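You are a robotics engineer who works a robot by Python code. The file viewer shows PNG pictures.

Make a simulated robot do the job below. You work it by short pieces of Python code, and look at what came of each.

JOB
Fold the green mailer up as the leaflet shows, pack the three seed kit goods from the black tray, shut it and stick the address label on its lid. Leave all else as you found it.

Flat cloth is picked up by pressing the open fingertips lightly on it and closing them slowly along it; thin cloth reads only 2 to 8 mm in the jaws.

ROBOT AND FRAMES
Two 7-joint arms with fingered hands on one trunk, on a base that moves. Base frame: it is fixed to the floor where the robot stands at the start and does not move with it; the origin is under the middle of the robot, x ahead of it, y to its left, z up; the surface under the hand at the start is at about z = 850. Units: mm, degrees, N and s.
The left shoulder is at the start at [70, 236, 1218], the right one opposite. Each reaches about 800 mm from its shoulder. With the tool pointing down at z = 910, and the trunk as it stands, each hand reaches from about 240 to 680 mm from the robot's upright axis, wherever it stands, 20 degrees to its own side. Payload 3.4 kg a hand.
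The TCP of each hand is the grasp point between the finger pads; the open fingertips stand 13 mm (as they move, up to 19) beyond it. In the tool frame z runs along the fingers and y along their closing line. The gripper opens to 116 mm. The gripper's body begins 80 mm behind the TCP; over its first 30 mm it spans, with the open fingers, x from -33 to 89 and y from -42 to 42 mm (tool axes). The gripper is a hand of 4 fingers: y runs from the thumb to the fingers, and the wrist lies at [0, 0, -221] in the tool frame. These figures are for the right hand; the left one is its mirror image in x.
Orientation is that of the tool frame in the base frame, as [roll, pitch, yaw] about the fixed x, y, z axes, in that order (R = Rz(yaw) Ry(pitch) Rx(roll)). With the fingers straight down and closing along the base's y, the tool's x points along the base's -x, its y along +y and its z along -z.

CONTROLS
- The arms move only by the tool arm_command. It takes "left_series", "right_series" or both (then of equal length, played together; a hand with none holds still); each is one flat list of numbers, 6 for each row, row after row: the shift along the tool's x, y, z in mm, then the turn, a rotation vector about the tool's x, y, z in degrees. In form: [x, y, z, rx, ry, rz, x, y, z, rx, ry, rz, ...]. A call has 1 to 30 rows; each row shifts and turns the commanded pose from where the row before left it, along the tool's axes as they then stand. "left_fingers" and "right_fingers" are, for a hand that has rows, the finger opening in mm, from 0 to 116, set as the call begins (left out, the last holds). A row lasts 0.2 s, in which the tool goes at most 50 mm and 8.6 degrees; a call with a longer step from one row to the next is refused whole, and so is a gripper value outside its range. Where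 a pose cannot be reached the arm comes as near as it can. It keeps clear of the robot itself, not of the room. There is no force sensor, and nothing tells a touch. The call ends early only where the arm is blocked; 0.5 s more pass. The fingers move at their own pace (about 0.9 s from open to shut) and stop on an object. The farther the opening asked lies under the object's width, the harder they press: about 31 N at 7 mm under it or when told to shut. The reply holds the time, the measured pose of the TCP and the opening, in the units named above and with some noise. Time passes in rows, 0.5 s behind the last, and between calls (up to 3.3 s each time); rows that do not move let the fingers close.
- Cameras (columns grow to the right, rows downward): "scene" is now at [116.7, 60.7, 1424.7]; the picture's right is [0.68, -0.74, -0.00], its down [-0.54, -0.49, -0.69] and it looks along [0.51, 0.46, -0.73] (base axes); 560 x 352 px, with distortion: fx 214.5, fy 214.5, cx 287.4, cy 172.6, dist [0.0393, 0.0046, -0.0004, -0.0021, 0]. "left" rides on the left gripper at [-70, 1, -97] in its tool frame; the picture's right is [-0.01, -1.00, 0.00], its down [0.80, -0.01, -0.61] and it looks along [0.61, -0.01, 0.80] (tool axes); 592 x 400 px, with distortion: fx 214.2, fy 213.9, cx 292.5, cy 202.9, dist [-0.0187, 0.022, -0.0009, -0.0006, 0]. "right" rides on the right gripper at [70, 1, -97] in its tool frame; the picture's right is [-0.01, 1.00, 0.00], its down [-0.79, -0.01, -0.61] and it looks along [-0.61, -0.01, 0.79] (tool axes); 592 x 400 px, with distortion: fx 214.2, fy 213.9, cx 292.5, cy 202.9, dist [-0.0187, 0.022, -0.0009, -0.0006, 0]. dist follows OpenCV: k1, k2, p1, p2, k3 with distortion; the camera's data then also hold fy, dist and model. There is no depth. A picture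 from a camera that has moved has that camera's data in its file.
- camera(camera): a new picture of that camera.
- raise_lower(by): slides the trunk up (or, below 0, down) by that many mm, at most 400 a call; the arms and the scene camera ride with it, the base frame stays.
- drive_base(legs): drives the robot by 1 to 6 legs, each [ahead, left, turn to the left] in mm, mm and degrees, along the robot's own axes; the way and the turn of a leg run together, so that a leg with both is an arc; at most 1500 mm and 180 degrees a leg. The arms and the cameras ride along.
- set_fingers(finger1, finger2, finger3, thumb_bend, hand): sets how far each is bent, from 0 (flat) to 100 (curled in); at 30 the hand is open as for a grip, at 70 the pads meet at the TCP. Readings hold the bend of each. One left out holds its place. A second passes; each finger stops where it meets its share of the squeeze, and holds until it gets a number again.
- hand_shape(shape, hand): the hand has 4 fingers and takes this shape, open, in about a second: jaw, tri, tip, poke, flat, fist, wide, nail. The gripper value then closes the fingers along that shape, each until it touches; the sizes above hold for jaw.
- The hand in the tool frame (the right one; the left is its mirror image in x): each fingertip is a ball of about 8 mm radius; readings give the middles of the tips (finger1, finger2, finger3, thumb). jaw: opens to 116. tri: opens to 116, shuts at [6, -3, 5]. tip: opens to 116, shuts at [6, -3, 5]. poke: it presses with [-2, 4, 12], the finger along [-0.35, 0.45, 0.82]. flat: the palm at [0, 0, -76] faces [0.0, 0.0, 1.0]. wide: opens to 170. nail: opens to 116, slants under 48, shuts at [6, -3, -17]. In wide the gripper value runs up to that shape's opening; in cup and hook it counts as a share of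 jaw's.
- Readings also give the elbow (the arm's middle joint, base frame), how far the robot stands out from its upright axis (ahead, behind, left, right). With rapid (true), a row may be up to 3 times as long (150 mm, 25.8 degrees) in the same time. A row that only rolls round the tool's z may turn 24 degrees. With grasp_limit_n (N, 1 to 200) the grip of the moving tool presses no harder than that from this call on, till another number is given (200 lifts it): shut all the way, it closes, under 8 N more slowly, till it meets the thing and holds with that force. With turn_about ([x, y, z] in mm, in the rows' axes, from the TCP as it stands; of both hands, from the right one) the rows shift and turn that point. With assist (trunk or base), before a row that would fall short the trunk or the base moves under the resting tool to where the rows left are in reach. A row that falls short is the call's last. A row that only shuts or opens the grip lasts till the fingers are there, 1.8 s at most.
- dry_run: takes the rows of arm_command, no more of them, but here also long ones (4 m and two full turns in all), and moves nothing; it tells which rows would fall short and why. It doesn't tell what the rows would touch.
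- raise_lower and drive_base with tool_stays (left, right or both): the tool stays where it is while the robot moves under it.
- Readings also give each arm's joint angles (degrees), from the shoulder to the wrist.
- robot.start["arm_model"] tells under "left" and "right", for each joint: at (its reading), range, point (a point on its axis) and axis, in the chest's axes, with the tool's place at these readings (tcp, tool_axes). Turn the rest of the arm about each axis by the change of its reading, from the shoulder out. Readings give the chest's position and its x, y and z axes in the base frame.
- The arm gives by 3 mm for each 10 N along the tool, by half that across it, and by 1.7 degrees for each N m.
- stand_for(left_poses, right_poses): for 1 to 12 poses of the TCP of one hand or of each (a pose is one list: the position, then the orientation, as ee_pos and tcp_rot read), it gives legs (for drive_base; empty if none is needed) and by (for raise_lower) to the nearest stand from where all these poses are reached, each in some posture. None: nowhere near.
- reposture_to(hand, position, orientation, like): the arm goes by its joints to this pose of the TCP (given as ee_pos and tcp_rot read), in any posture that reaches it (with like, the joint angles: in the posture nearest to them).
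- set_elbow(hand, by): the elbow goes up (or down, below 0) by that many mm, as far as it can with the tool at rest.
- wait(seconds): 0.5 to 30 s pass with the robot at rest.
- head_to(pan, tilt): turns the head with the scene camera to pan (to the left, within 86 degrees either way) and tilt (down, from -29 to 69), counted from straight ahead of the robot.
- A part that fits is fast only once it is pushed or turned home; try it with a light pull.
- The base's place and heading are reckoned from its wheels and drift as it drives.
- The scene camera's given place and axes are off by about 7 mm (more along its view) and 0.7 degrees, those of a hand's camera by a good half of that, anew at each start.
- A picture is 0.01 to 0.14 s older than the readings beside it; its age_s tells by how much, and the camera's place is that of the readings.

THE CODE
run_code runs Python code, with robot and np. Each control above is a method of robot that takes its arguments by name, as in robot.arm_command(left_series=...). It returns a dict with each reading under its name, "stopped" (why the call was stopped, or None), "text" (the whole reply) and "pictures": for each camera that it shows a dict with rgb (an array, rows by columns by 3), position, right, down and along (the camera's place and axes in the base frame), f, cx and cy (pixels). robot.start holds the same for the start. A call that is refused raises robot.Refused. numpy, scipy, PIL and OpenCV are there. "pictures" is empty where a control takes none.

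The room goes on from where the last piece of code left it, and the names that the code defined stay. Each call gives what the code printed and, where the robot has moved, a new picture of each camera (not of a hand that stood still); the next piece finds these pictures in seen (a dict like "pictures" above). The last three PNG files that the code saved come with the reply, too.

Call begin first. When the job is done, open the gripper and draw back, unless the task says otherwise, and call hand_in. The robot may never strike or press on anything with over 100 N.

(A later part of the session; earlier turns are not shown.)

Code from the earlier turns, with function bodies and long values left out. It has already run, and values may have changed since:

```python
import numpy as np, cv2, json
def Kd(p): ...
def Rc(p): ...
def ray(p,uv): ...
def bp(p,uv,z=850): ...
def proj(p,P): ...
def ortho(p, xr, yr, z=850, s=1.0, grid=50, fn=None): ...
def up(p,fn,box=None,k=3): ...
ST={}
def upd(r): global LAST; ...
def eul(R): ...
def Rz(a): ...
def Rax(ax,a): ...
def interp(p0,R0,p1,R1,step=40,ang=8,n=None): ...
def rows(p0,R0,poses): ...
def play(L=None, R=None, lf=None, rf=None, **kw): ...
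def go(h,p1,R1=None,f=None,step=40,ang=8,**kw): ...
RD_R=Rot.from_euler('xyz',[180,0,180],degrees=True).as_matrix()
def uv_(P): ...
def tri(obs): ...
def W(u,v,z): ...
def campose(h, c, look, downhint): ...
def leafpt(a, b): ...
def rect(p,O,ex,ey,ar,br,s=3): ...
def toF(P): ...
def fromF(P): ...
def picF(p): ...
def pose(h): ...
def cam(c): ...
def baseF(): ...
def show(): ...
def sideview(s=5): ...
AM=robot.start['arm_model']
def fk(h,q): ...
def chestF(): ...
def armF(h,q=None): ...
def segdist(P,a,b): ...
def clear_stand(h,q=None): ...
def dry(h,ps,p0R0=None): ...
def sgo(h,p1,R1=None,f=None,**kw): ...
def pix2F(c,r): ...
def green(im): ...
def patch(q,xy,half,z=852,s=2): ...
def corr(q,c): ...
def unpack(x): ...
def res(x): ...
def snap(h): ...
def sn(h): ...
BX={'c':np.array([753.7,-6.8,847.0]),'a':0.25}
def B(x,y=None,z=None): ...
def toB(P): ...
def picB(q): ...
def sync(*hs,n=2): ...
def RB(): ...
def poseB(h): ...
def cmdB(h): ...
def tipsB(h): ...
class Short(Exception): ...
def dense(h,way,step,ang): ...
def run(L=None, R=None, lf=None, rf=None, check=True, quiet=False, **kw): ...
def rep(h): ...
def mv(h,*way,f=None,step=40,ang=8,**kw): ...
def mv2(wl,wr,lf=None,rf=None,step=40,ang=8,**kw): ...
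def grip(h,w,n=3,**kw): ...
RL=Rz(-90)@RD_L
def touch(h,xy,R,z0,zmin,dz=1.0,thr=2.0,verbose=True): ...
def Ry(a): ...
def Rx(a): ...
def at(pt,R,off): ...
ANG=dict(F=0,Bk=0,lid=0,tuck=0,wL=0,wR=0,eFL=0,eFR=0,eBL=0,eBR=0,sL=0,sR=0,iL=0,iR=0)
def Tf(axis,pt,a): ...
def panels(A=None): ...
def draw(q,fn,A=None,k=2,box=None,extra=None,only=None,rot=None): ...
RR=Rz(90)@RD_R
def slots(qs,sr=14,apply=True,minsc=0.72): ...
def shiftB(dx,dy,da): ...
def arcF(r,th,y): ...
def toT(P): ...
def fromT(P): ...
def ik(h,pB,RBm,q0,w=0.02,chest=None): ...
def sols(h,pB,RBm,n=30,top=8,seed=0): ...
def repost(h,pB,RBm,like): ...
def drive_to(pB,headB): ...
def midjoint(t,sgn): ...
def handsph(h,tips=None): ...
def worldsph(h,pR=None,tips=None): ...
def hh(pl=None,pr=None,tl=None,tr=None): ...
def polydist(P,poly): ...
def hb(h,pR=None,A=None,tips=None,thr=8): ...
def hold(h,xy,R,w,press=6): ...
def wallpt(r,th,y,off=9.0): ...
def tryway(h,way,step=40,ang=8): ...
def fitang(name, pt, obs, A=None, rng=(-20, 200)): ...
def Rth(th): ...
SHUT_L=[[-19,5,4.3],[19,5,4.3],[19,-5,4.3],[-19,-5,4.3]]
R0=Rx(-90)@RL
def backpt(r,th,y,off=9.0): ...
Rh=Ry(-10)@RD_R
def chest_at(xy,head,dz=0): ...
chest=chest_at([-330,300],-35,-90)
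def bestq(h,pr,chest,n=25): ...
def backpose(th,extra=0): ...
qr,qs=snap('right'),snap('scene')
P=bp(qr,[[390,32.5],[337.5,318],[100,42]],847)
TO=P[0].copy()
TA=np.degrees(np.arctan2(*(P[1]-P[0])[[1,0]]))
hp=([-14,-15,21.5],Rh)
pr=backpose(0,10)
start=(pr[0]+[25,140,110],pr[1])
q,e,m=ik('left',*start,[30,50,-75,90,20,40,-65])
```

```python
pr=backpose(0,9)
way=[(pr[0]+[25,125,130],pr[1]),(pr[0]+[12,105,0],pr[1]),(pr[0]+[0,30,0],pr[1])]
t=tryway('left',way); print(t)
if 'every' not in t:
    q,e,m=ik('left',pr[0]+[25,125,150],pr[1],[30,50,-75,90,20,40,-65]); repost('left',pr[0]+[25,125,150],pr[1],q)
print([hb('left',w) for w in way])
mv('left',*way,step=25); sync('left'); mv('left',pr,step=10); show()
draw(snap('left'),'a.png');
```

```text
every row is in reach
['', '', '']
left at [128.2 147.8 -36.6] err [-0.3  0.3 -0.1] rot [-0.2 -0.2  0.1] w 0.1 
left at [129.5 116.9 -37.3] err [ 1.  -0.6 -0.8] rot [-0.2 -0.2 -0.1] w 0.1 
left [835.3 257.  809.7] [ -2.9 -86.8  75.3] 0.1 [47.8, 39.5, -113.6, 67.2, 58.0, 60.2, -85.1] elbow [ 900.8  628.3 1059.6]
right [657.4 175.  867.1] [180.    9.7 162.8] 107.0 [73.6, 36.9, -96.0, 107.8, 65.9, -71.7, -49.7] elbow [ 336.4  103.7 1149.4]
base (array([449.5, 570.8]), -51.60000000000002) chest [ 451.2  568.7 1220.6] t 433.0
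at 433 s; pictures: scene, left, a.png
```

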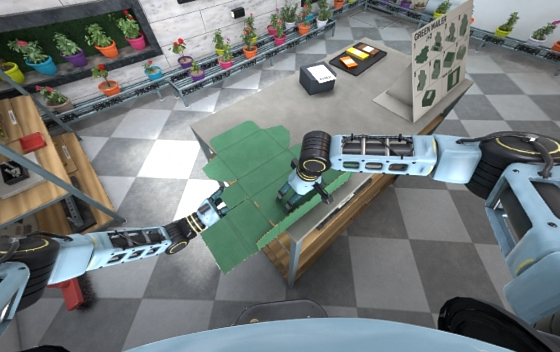

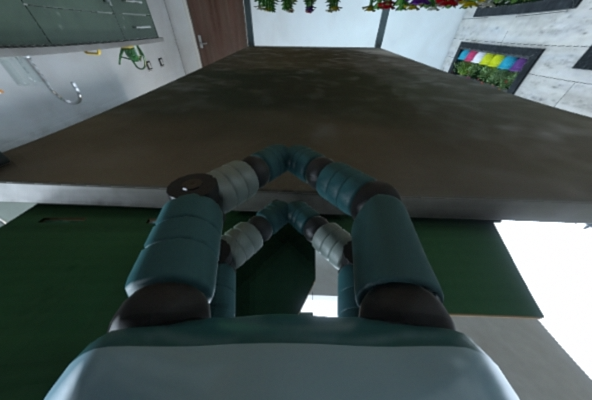

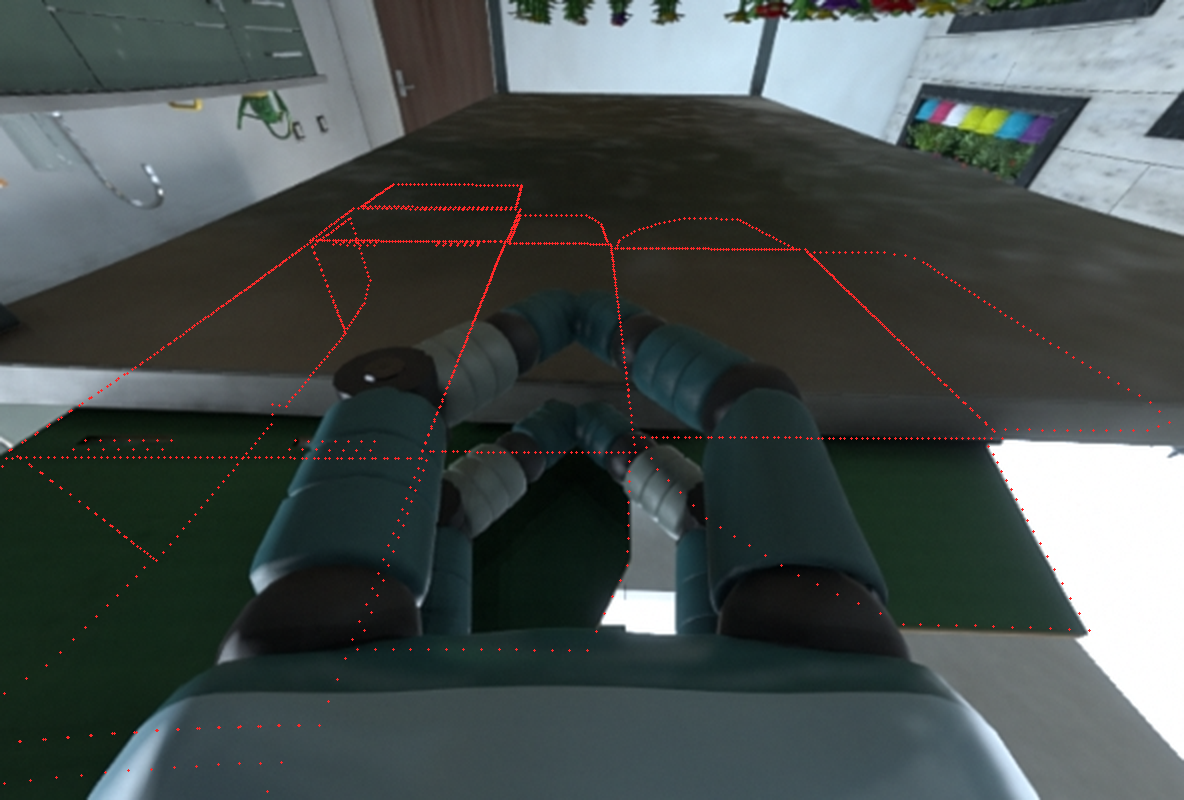

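```python
def backpose(th,extra=0):
    al=np.interp(th,[0,45,80,140],[5,7,24,28]); roll=np.interp(th,[0,80,140],[0,80,120]); y=np.interp(th,[0,55,85,140],[109,109,70,55])
    R=Ry(-th)@R0@Ry(al); R=Rax(R[:,2],-(th-roll))@R
    return at(backpt(np.interp(th,[0,50,80],[58,58,63]),th,y,9+extra),R,[19,0,6.5])
mv('left',*[backpose(th) for th in range(0,53,4)],step=8); rep('right')
draw(snap('left'),'a.png',dict(Bk=48)); draw(snap('scene'),'b.png',dict(Bk=48),k=4,box=(150,80,400,290));
```

```text
left at [130.6 113.5  29.3] err [1.5 1.5 0.3] rot [-0.3  0.   0.4] w 0.1 
right at [-15.3 -14.9  21.3] err [-1.3  0.1  8.3] rot [0.1 0.6 0.2] w 105.8 stand 442
at 437 s; pictures: scene, left, a.png, b.png
```

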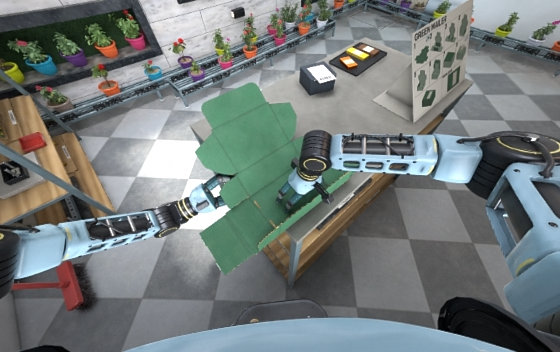

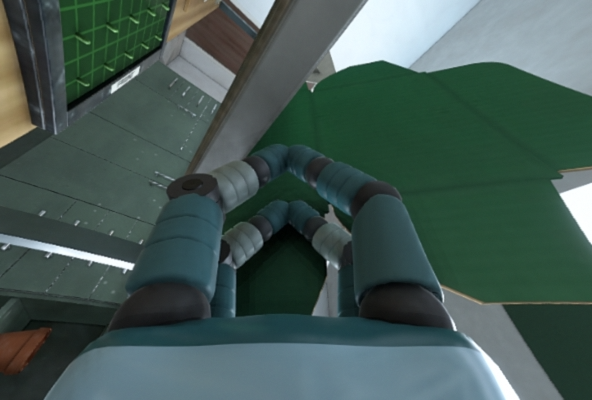

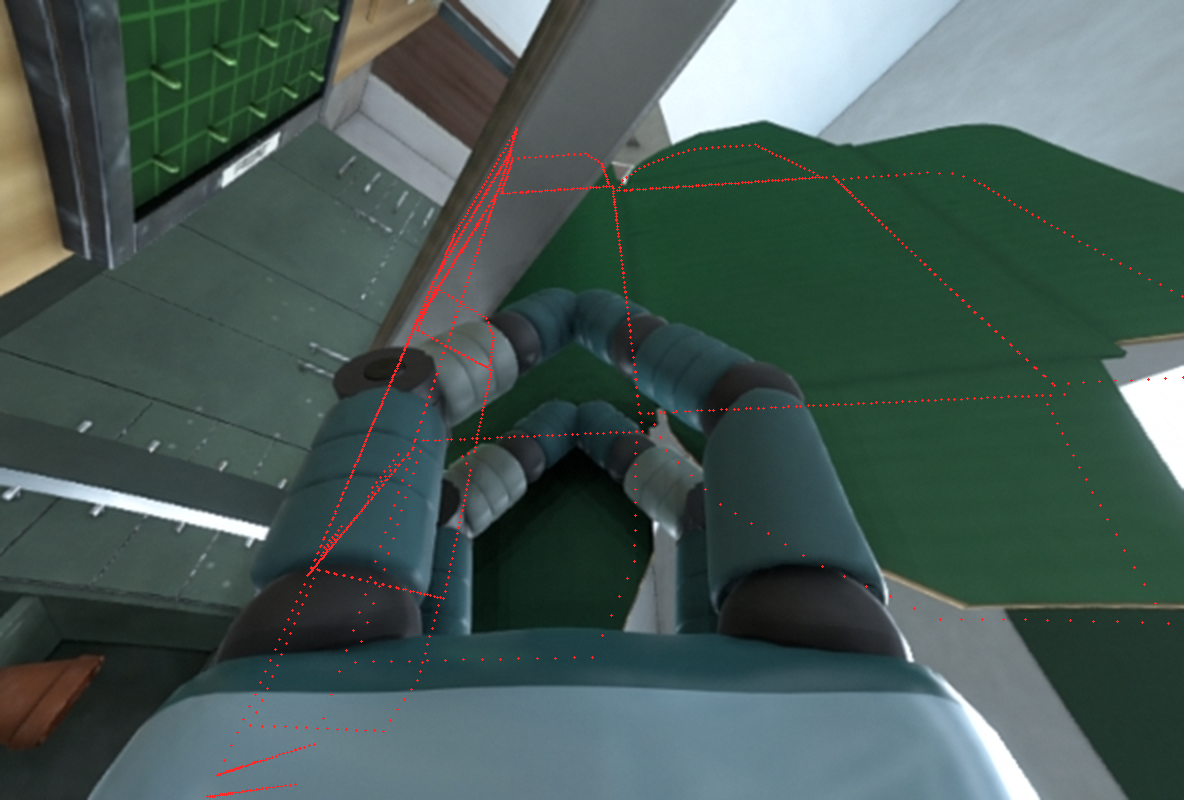

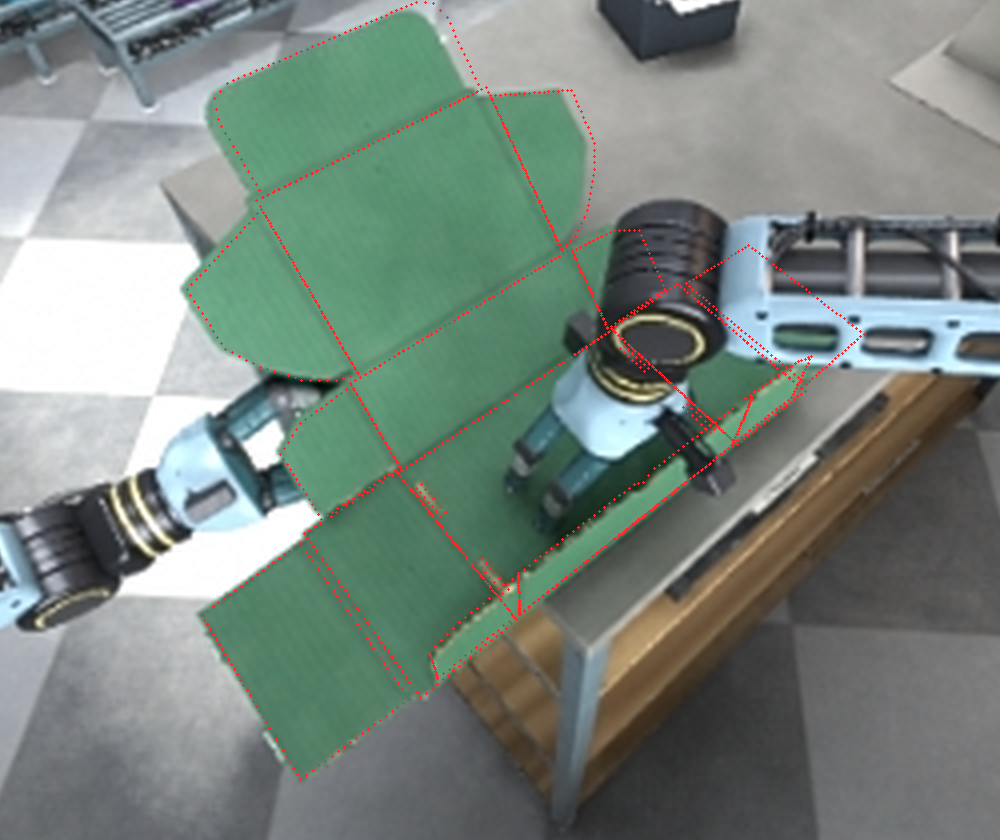

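```python
print([hb('left',backpose(th),dict(Bk=th)) for th in (56,62,68,74,80)])
mv('left',*[backpose(th) for th in range(56,101,4)],step=8); rep('right')
draw(snap('left'),'a.png',dict(Bk=98)); draw(snap('scene'),'b.png',dict(Bk=98),k=4,box=(150,80,400,290));
```

```text
['Bk:1(2) eBL:1(1)/2(21)', 'Bk:1(1)/3(22) eBL:1(1)/2(21) wL:7(22)', 'Bk:1(2)/2(21) lid:5(22) eBL:3(21) wL:6(22)', 'Bk:0(2)/3(22) lid:4(22) eBL:6(21) wL:6(22)', 'Bk:0(2)/3(22) lid:4(22) wL:7(22)']
left at [89.4 64.  67.2] err [1.  0.3 1.5] rot [-0.4  0.   0. ] w 0.1 
right at [-14.  -14.2  20.4] err [-0.   0.8  7.4] rot [-0.   0.4  0.5] w 106.9 stand 442
at 440 s; pictures: scene, left, a.png, b.png
```

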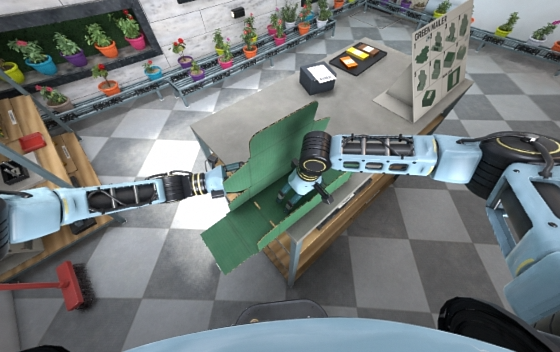

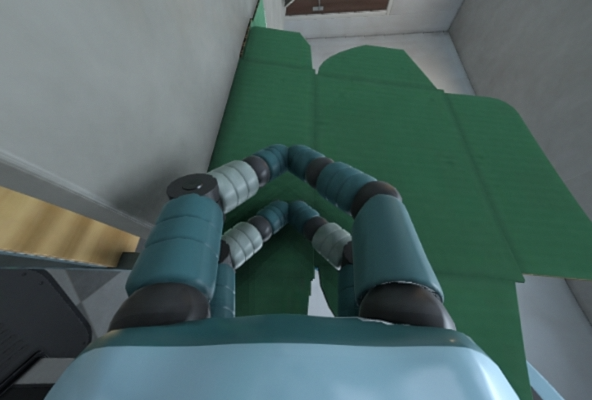

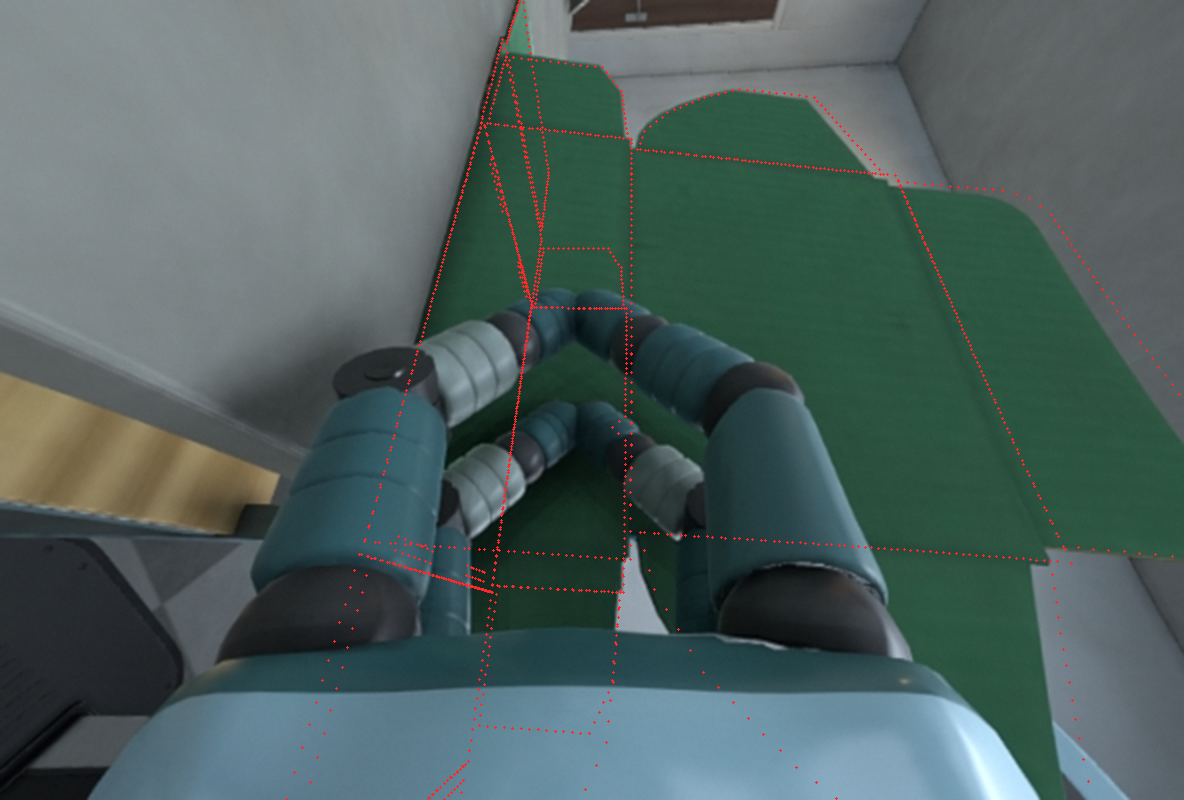

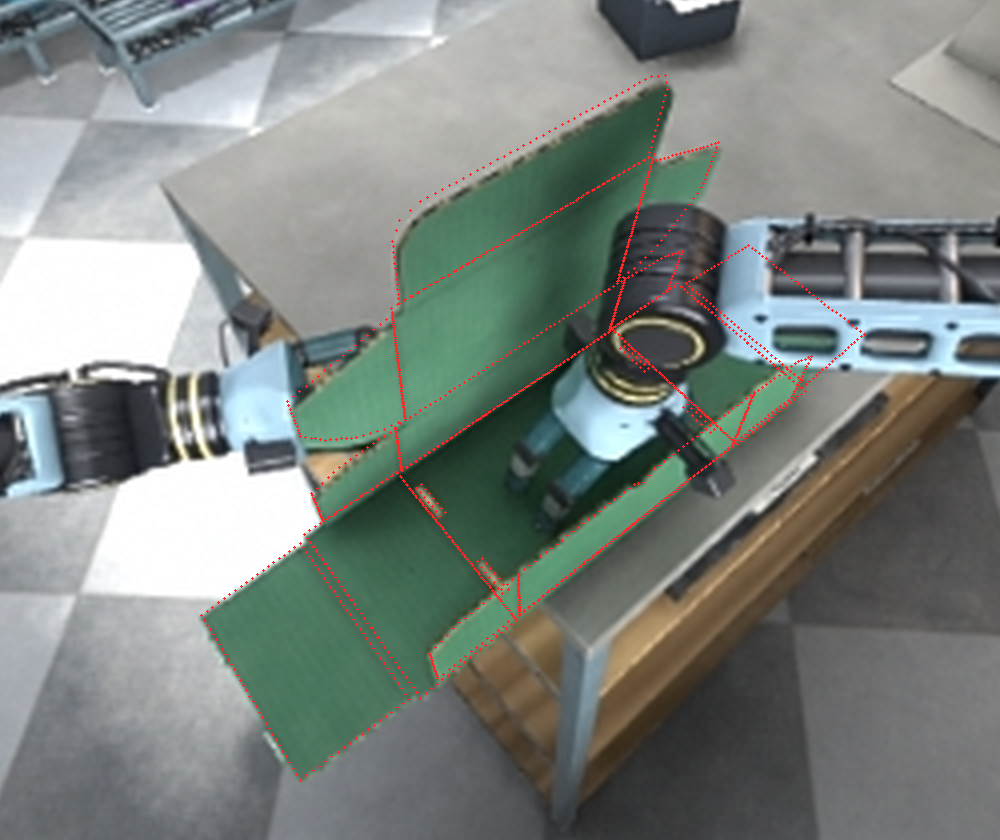

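```python
mv('left',*[backpose(th) for th in range(96,51,-4)],step=10)
draw(snap('scene'),'a.png',dict(Bk=60),k=4,box=(150,80,400,290))
p,R=cmdB('right')
mv('right',(p+[3,0,30],None),(p+[3,0,110],None),([0,-232,130],RR),f=112,step=25)
print(hb('right',([0,-232,18],RR),dict(Bk=110),thr=20),hb('right',([0,-232,18],RR),dict(Bk=125),thr=20))
qr=snap('right'); slots([qr]); draw(qr,'b.png',dict(Bk=60)); show()
```

```text
left at [129.4 111.8  29.6] err [ 0.3 -0.2  0.6] rot [-0.2 -0.   0.4] w 0.1 
Traceback (most recent call last):
  File "code71", line 5, in <module>
    mv('right',(p+[3,0,30],None),(p+[3,0,110],None),([0,-232,130],RR),f=112,step=25)
    ~~^^^^^^^^^^^^^^^^^^^^^^^^^^^^^^^^^^^^^^^^^^^^^^^^^^^^^^^^^^^^^^^^^^^^^^^^^^^^^^
  File "code27", line 54, in mv
    return run(L=ps,lf=f,**kw) if h=='left' else run(R=ps,rf=f,**kw)
                                                 ~~~^^^^^^^^^^^^^^^^
  File "code27", line 36, in run
    if 'every row is in reach' not in t: raise Short('dry: '+t[:600])
                                         ^^^^^^^^^^^^^^^^^^^^^^^^^^^^
Short: dry: right hand would fall short: row 18 (row 18: joint 7 at its end (1 is at the shoulder); short by 17.0 mm and 7.0 degrees; another posture of the arm reaches the last pose; with assist the robot looks for a place from which the rows are in reach)
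right fingertips at the last pose, as now bent (base frame): [[872.0, 455.0, 973.0], [878.0, 417.0, 973.0], [755.0, 397.0, 974.0], [749.0, 433.0, 974.0]]
at 443 s; pictures: scene, left, a.png
```

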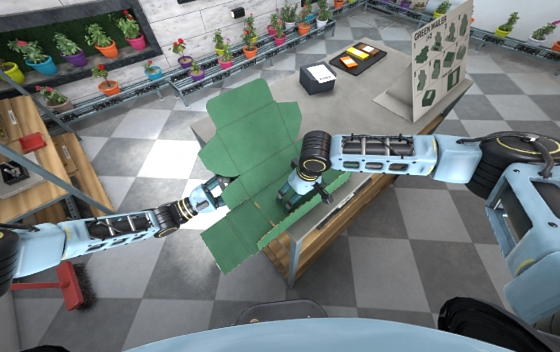

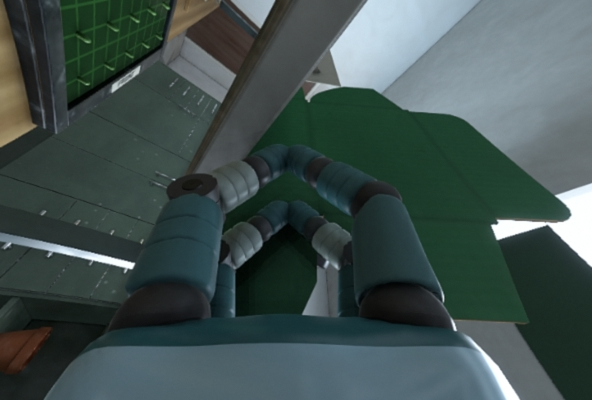

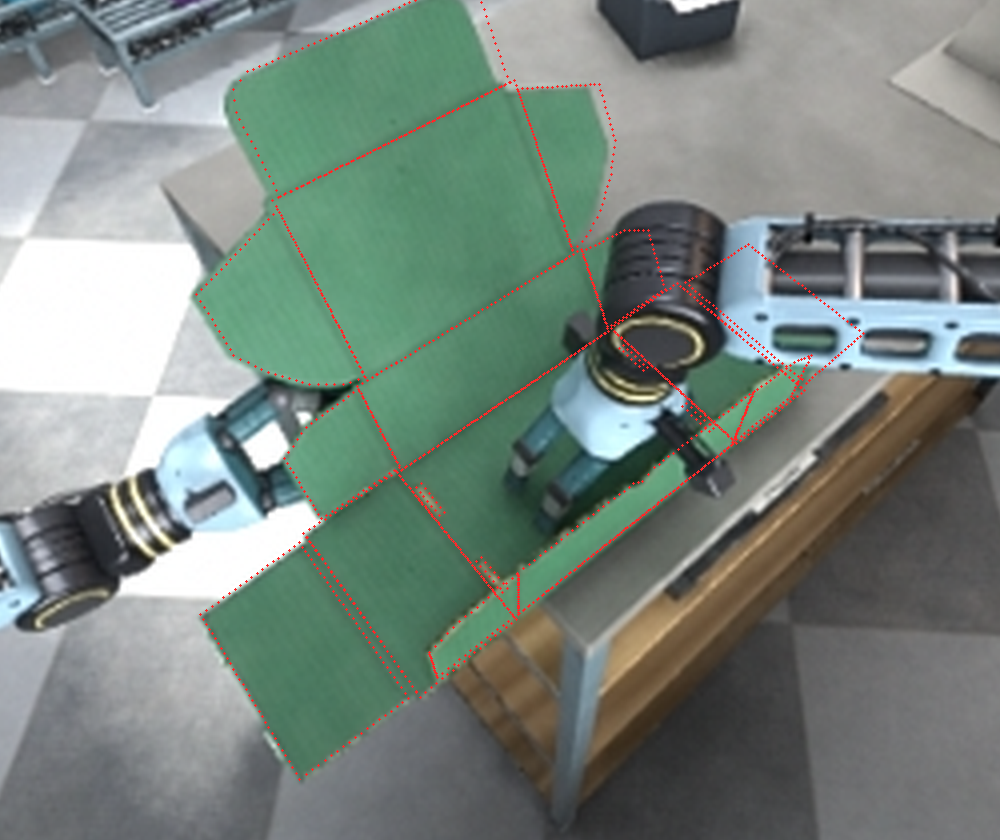

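```python
ANG['Bk']=60
p,R=cmdB('right')
mv('right',(p+[3,0,30],None),(p+[3,0,110],None),([-22,-216,130],RD_R),f=76,step=25)
for th in (95,105,115,125,135): print(th,hb('right',([-22,-216,19],RD_R),dict(Bk=th),thr=15))
mv('right',([-22,-216,45],RD_R),step=20); sync('right')
mv('right',([-22,-216,24],RD_R),([-22,-216,10.5],RD_R),step=8)
def backpose(th,extra=0):
    al=np.interp(th,[0,45,80,140],[5,7,24,28]); roll=np.interp(th,[0,80,140],[0,80,120]); y=np.interp(th,[0,55,80,105,140],[109,109,60,-10,-20])
    R=Ry(-th)@R0@Ry(al); R=Rax(R[:,2],-(th-roll))@R
    return at(backpt(np.interp(th,[0,50,80],[58,58,63]),th,y,9+extra),R,[19,0,6.5])
for th in (56,62,68,74,80,90,100,110,120,135): print(th,hb('left',backpose(th),dict(Bk=max(th,60))))
print(tryway('left',[backpose(th) for th in range(56,137,4)]))
draw(snap('scene'),'a.png',k=4,box=(150,80,400,290));
```

```text
right at [ -23.  -216.1  131.3] err [-1.  -0.1  1.3] rot [0.3 0.1 0.2] w 76.1 stand 280
95 sR:-0(0) spR:8(1) iR:1(2) table:2(0)
105 sR:-0(0) spR:8(1) iR:1(2) table:2(0)
115 wR:12(30) sR:-0(0) spR:8(1) iR:1(2) table:2(0)
125 wR:9(30) sR:-0(0) spR:8(1) iR:1(2) table:2(0)
135 wR:8(30) sR:-0(0) spR:8(1) iR:1(2) table:2(0)
right at [ -22.8 -216.2   45.9] err [-0.8 -0.2  0.9] rot [0.2 0.1 0.2] w 76.1 stand 279
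right at [ -22.3 -215.3   17.4] err [-0.3  0.7  6.9] rot [-0.  -0.4 -0.3] w 75.2 stand 278
56 Bk:5(1) eBL:4(1)
62 Bk:1(1)/2(21) lid:6(22) eBL:2(21) wL:6(22)
68 Bk:1(2)/2(21) lid:4(22) eBL:6(21) wL:5(22) table:4(20)
74 Bk:0(2)/3(22) lid:4(22) wL:8(22) table:3(20)
80 Bk:0(2)/3(22) lid:4(22)
90 Bk:0(1)/2(21) lid:5(22)
100 Bk:-0(1)/2(21) lid:5(22)
110 Bk:-1(1)/1(21) lid:5(22)
120 Bk:-1(1)/1(21) lid:6(22)
135 Bk:-1(1)/-0(21) lid:7(22)
every row is in reach
at 450 s; pictures: scene, right, a.png
```

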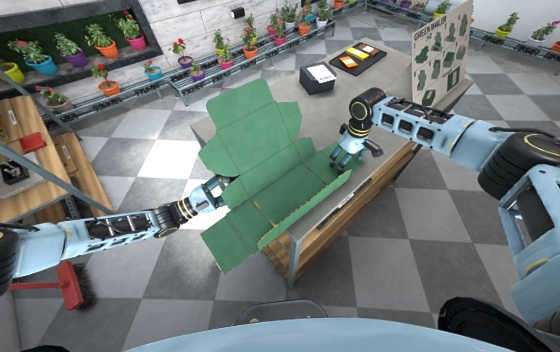

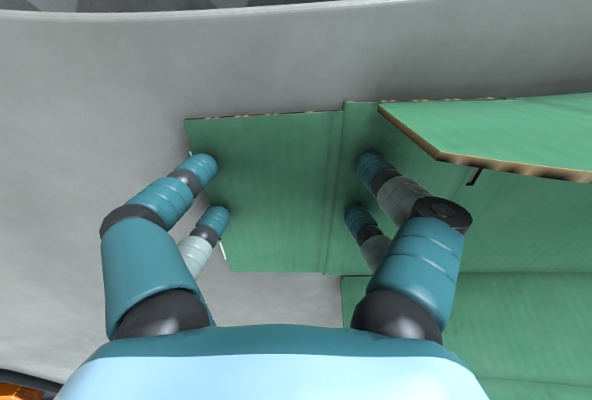

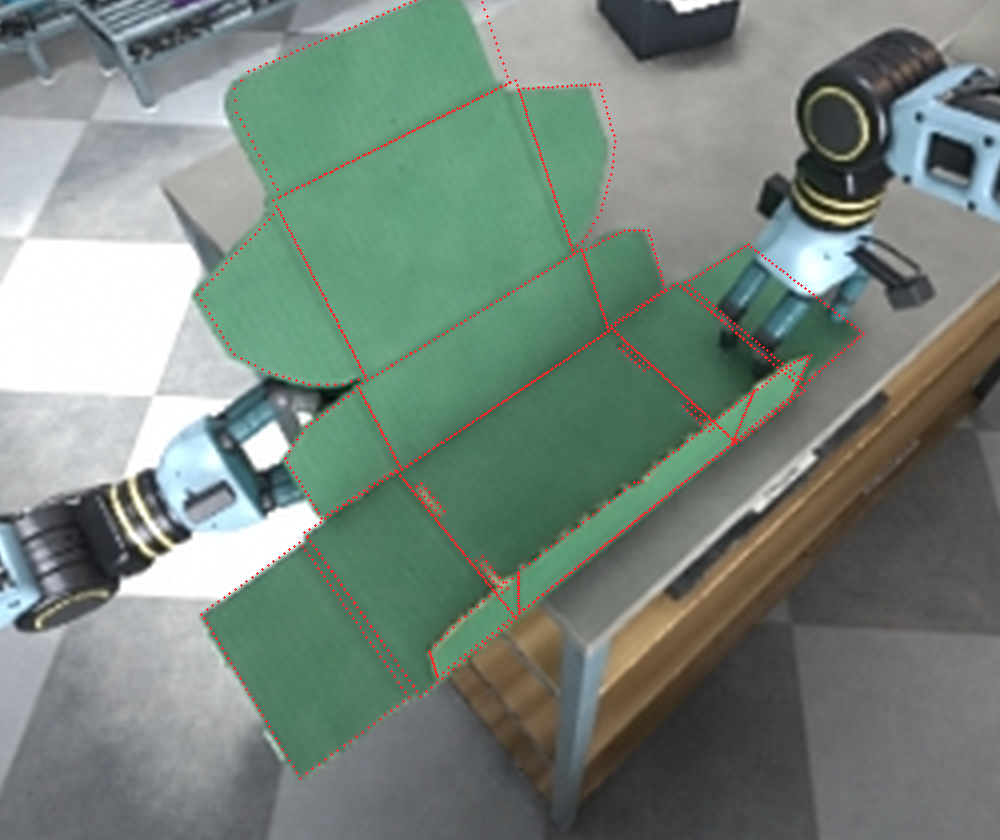

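```python
def backpose(th,extra=0):
    al=np.interp(th,[0,45,80,140],[5,7,24,28]); roll=np.interp(th,[0,80,140],[0,80,120]); y=np.interp(th,[0,55,80,108,140],[109,109,76,-10,-20])
    R=Ry(-th)@R0@Ry(al); R=Rax(R[:,2],-(th-roll))@R
    return at(backpt(np.interp(th,[0,50,80],[58,58,63]),th,y,9+extra),R,[19,0,6.5])
mv('left',*[backpose(th) for th in range(56,133,4)],step=12); rep('right')
draw(snap('left'),'a.png',dict(Bk=130)); draw(snap('scene'),'b.png',dict(Bk=130),k=4,box=(150,80,400,290)); draw(snap('right'),'c.png',dict(Bk=130));
```

```text
left at [ 54.  -18.7  65.8] err [1.  1.4 3.6] rot [-0.1 -0.2 -0. ] w 0.1 
right at [ -21.3 -215.1   18.2] err [0.7 0.9 7.7] rot [-0.  -0.3 -0.2] w 78.2 stand 279
at 456 s; pictures: scene, left, a.png, b.png, c.png
```

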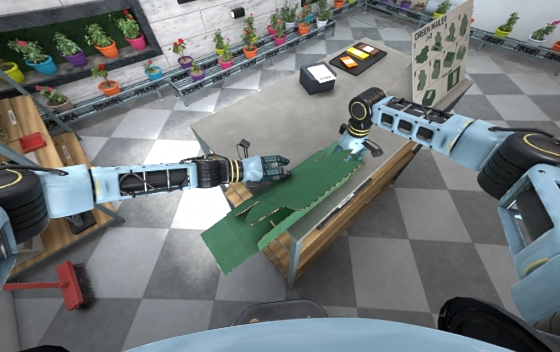

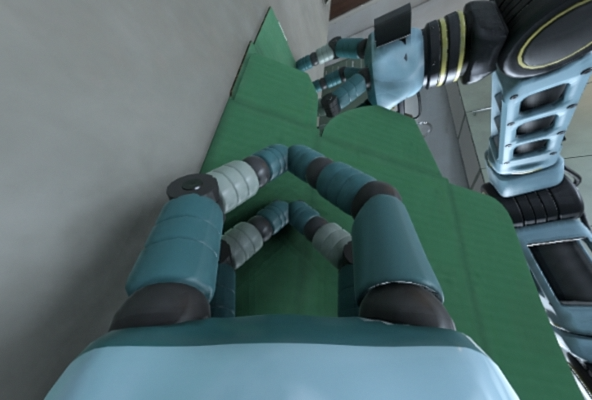

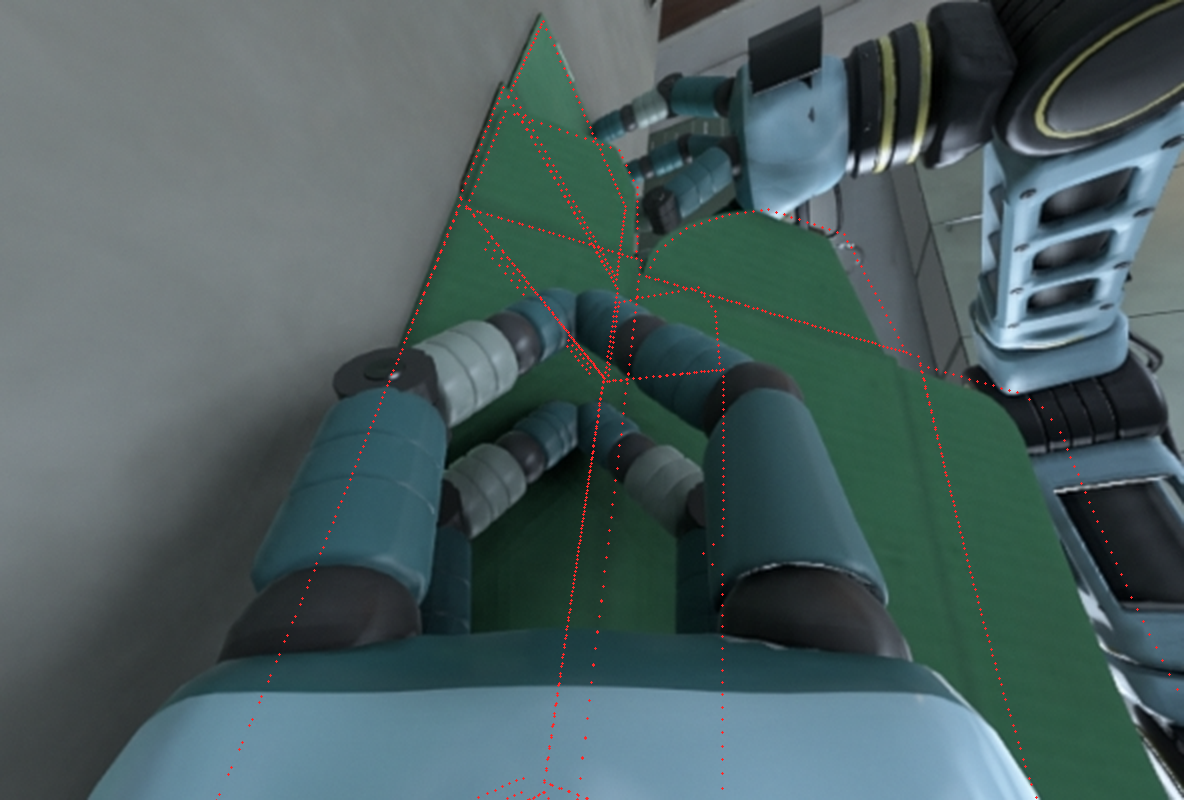

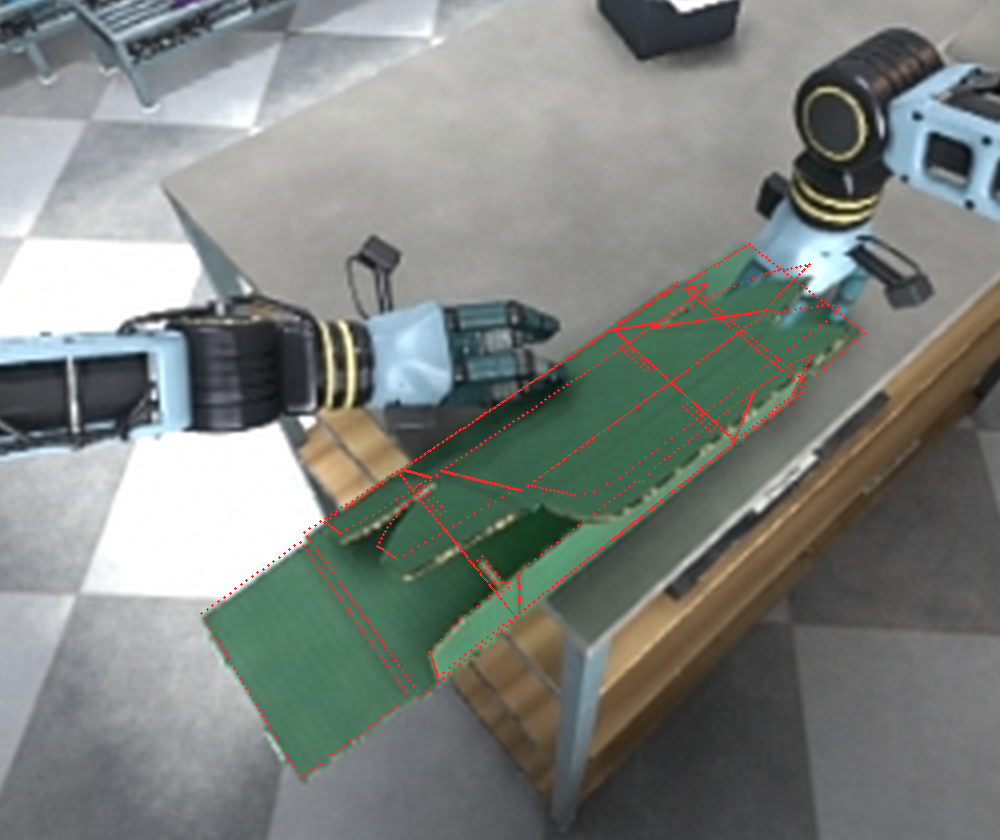

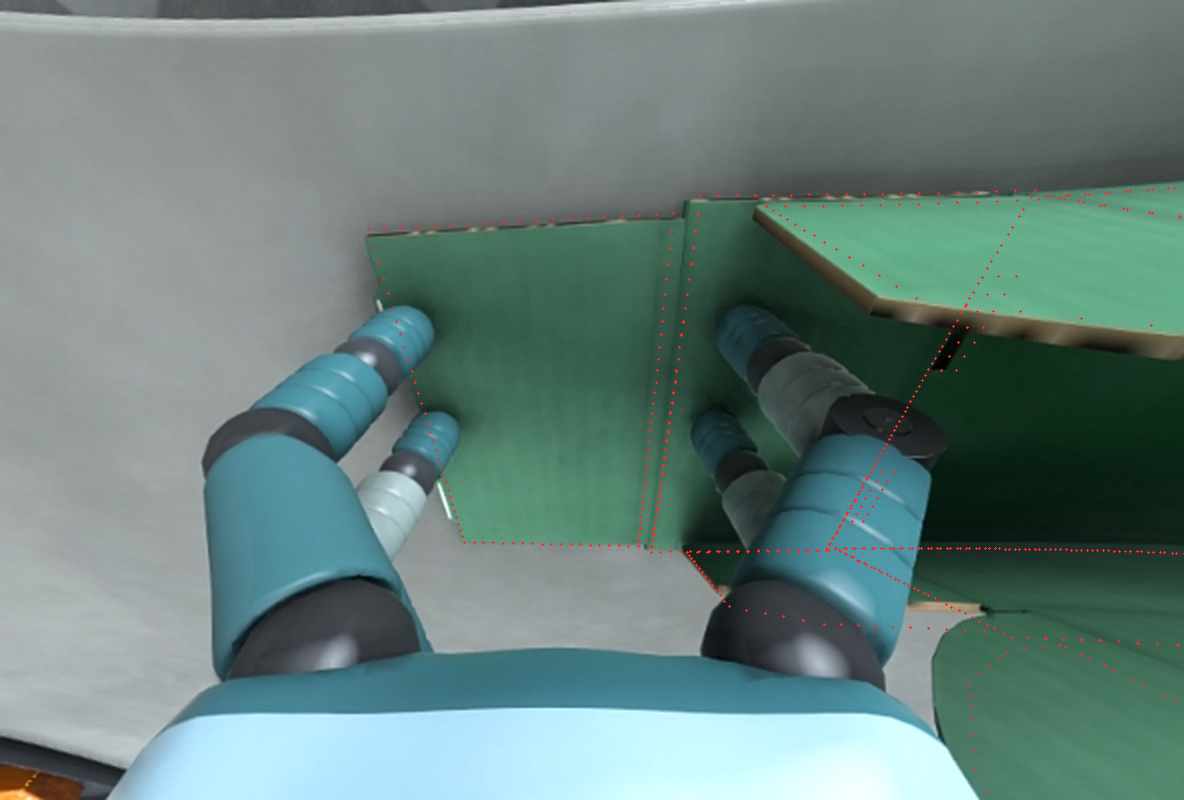

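```python
mv('left',*[backpose(th) for th in range(128,75,-4)],step=12)
qs=snap('scene'); ql=snap('left')
draw(ql,'a.png',dict(Bk=88)); draw(qs,'b.png',dict(Bk=88),k=4,box=(150,80,400,290)); draw(snap('right'),'c.png',dict(Bk=88));
```

```text
left at [113.6  79.7  54.7] err [-0.2 -0.5  0.4] rot [-0.2  0.  -0. ] w 0.1
at 461 s; pictures: scene, left, a.png, b.png, c.png
```

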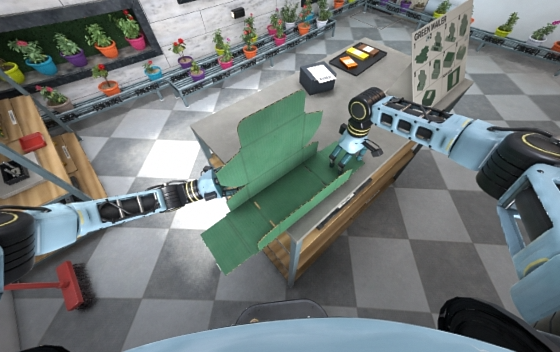

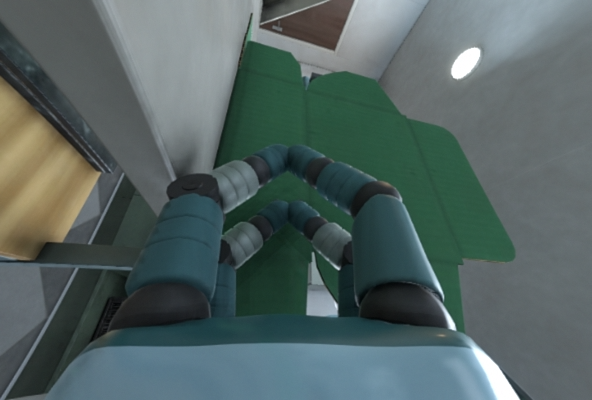

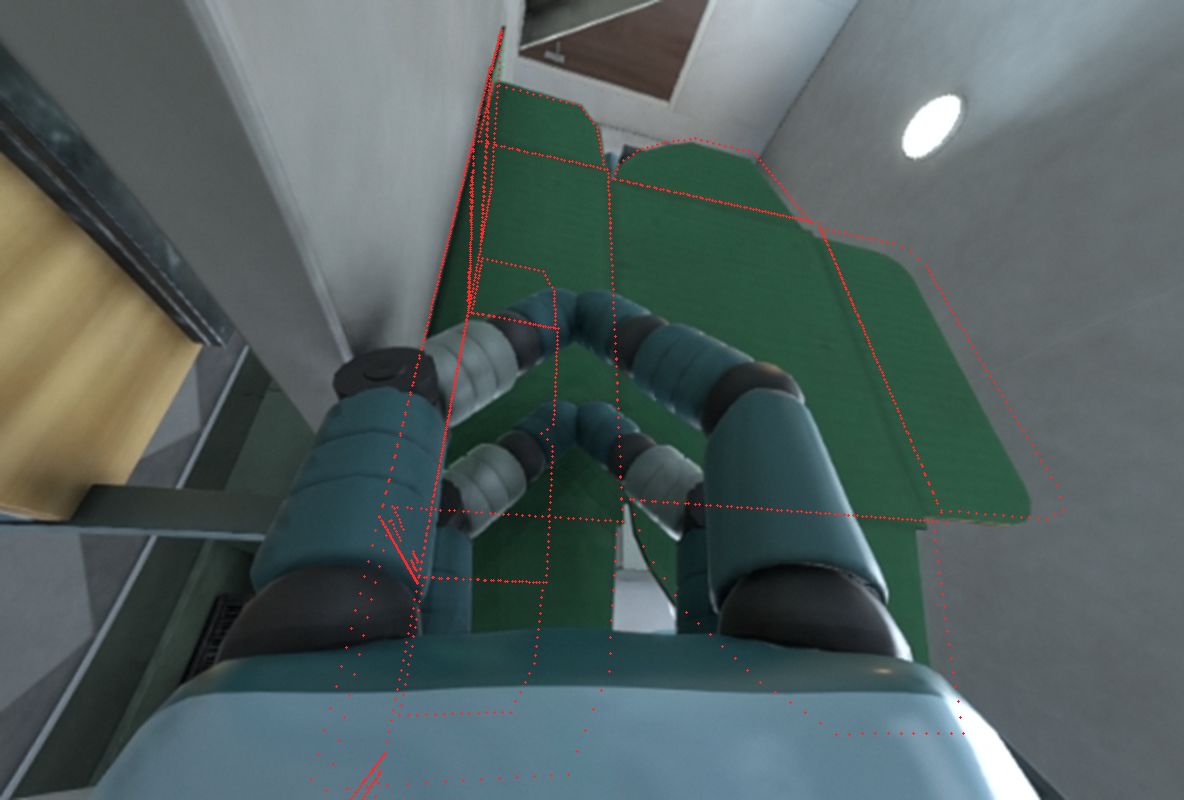

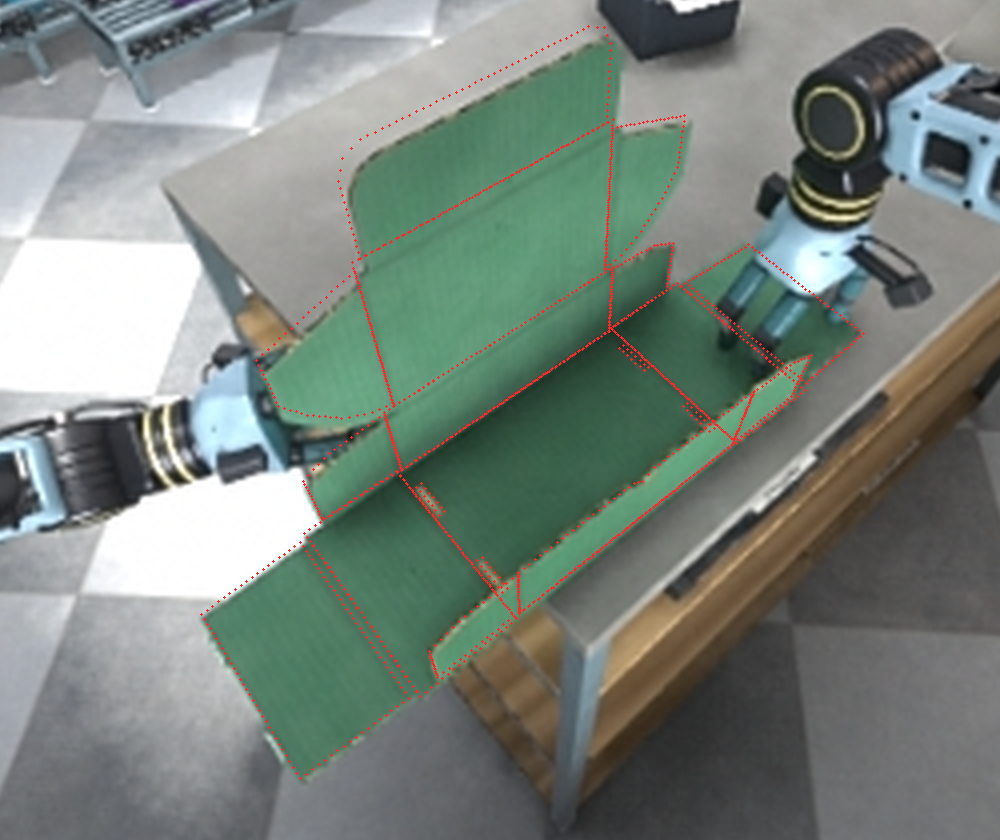

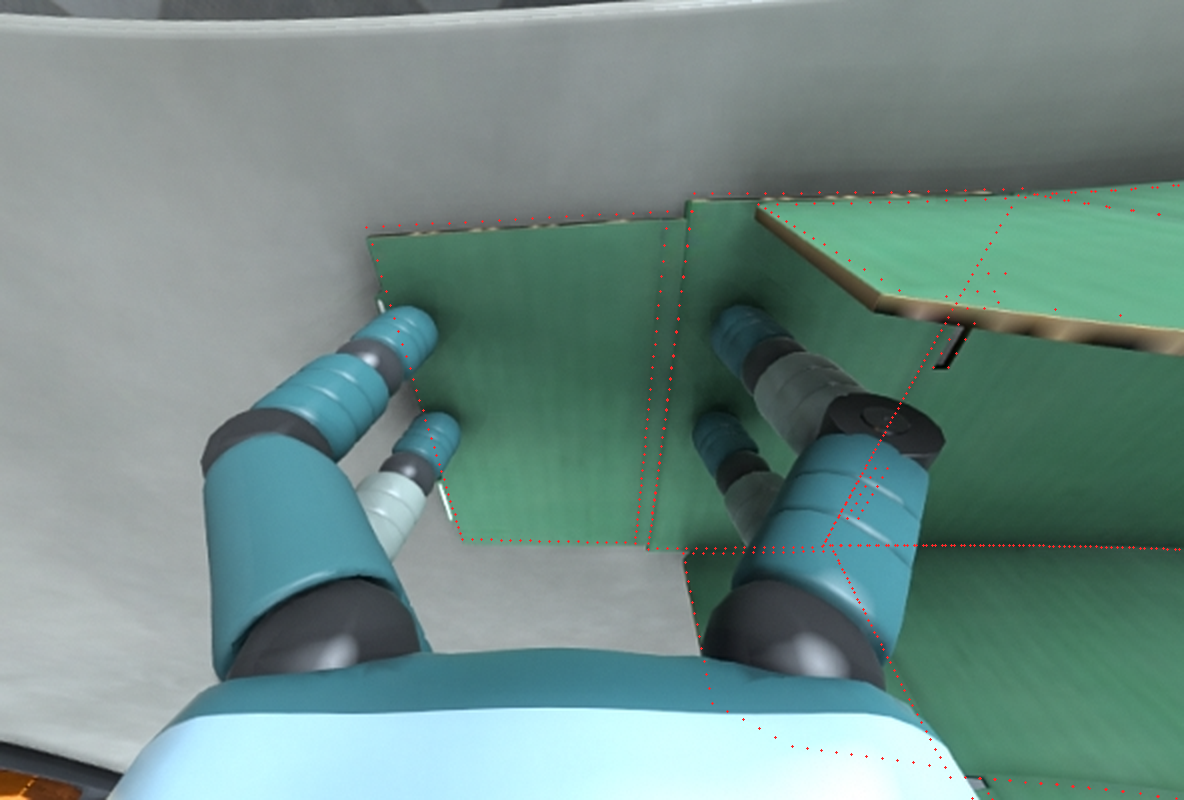

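```python
ANG['Bk']=90.5;ANG['lid']=0.5
def handsph(h,tips=None):
    sx=1 if h=='right' else -1; S=[]
    tips=np.array(ST[h+'_fingertips'] if tips is None else tips,float)
    for i,t in enumerate(tips):
        sg=1 if i<2 else -1; b=np.array([t[0],27*sg,-76]); m=midjoint(t,sg); u=(t-m)/np.linalg.norm(t-m)
        for f in np.linspace(0,1,6)[:-1]: S.append((*(b+(m-b)*f),10,10+i))
        for f in np.linspace(0,1,7)[:-1]: S.append((*(m+(t-m)*f),8.7,20+i))
        S.append((*(t+3*u),8,i))
    for x in(-15,15):
        for y in(-24,0,24):
            for z in(-94,-112): S.append((x,y,z,19,30))
    for z in(-135,-155,-175,-195): S.append((0,0,z,35,31))
    S.append((0,0,-221,55,32))
    for y in(-12,12): S.append((76*sx,y,-101,16,33))
    S.append((50*sx,0,-125,14,33)); S.append((62*sx,0,-140,14,33))
    for z in(-98,-115,-132): S.append((-49*sx,0,z,15,34))
    return np.array(S)
def jawtips(h,w):
    y=w/2+8; z=4.5 if w<=116 else 4.5-(w-116)*0.33
    if w>116: y=66+(w-116)*0.52
    s=1 if h=='right' else -1
    return [[19*s,y,z],[-19*s,y,z],[-19*s,-y,z],[19*s,-y,z]]
p,R=cmdB('left'); mv('left',(p+[25,60,15],None),(p+[40,190,50],None),step=25)
p,R=cmdB('right'); mv('right',(p+[0,0,30],None),(p+[0,0,110],None),([-8,-38,125],RD_R),f=60,step=25)
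print(hb('right',([-8,-38,19],RD_R),thr=12))
qr=snap('right'); slots([qr])
mv('right',([-8,-38,45],RD_R),step=20); sync('right'); mv('right',([-8,-38,24],RD_R),([-8,-38,13],RD_R),step=8)
Re=Rx(-70)@Rz(180)@RL
way=[([0,270,90],Re)]
print(tryway('left',way+[([0,169,36],Re),([0,85,36],Re)]))
for y,w,a in[(200,170,0),(169,170,0),(169,116,12),(169,90,29),(159,66,45),(149,46,60),(125,46,90),(85,46,137)]:
    print(y,w,hb('left',([0,y,36],Re),dict(eFL=a,eBL=a),jawtips('left',w)),hh(([0,y,36],Re),None,jawtips('left',w)))
```

```text
left at [153.8 268.2 104.4] err [ 0.1 -2.   0.1] rot [-0.2  0.  -0. ] w 0.1 
right at [ -7.2 -36.9 124.6] err [ 0.8  1.1 -0.4] rot [-0.2  0.1 -0.3] w 59.6 stand 433
base:0(1) lid:12(34) table:3(1)
  slot 1 1 [-0.7  1. ] 0.91 283
  slot 1 -1 [1. 1.] 0.85 258
  slot -1 1 [-2.   0.7] 0.95 261
  slot -1 -1 [-0.3  0.3] 0.97 234
shift [-0.5  0.8  0.5] res 0.7
box {'c': array([676.4, 185.3, 847. ]), 'a': np.float64(-17.032969213794107)}
right at [ -6.6 -37.7  45.4] err [1.4 0.3 0.4] rot [-0.5  0.1 -0.2] w 59.6 stand 427
right at [ -8.3 -37.1  18.5] err [-0.3  0.9  5.5] rot [ 0.2 -0.2 -0.3] w 59.7 stand 427
every row is in reach
200 170  (183, 3, 20)
169 170  (154, 3, 20)
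169 116 eFL:-5(23) eBL:-2(20) sL:5(1) (128, 3, 20)
169 90 eFL:-1(3)/4(23) eBL:1(0) sL:5(1) (125, 3, 20)
159 66 eFL:-3(3) eBL:-1(0) sL:5(1) iL:6(34) (113, 3, 20)
149 46 eFL:-3(3) eBL:-2(0) sL:5(1) iL:6(34) (103, 3, 20)
125 46 eFL:-1(3) eBL:-1(0) sL:5(1) iL:6(34) (79, 3, 20)
85 46 base:5(1) eFL:1(3)/3(23) eBL:-1(0)/1(20) sL:8(34) spL:6(34) iL:6(34) table:8(1) (39, 3, 20)
at 471 s; pictures: scene, right, left
```

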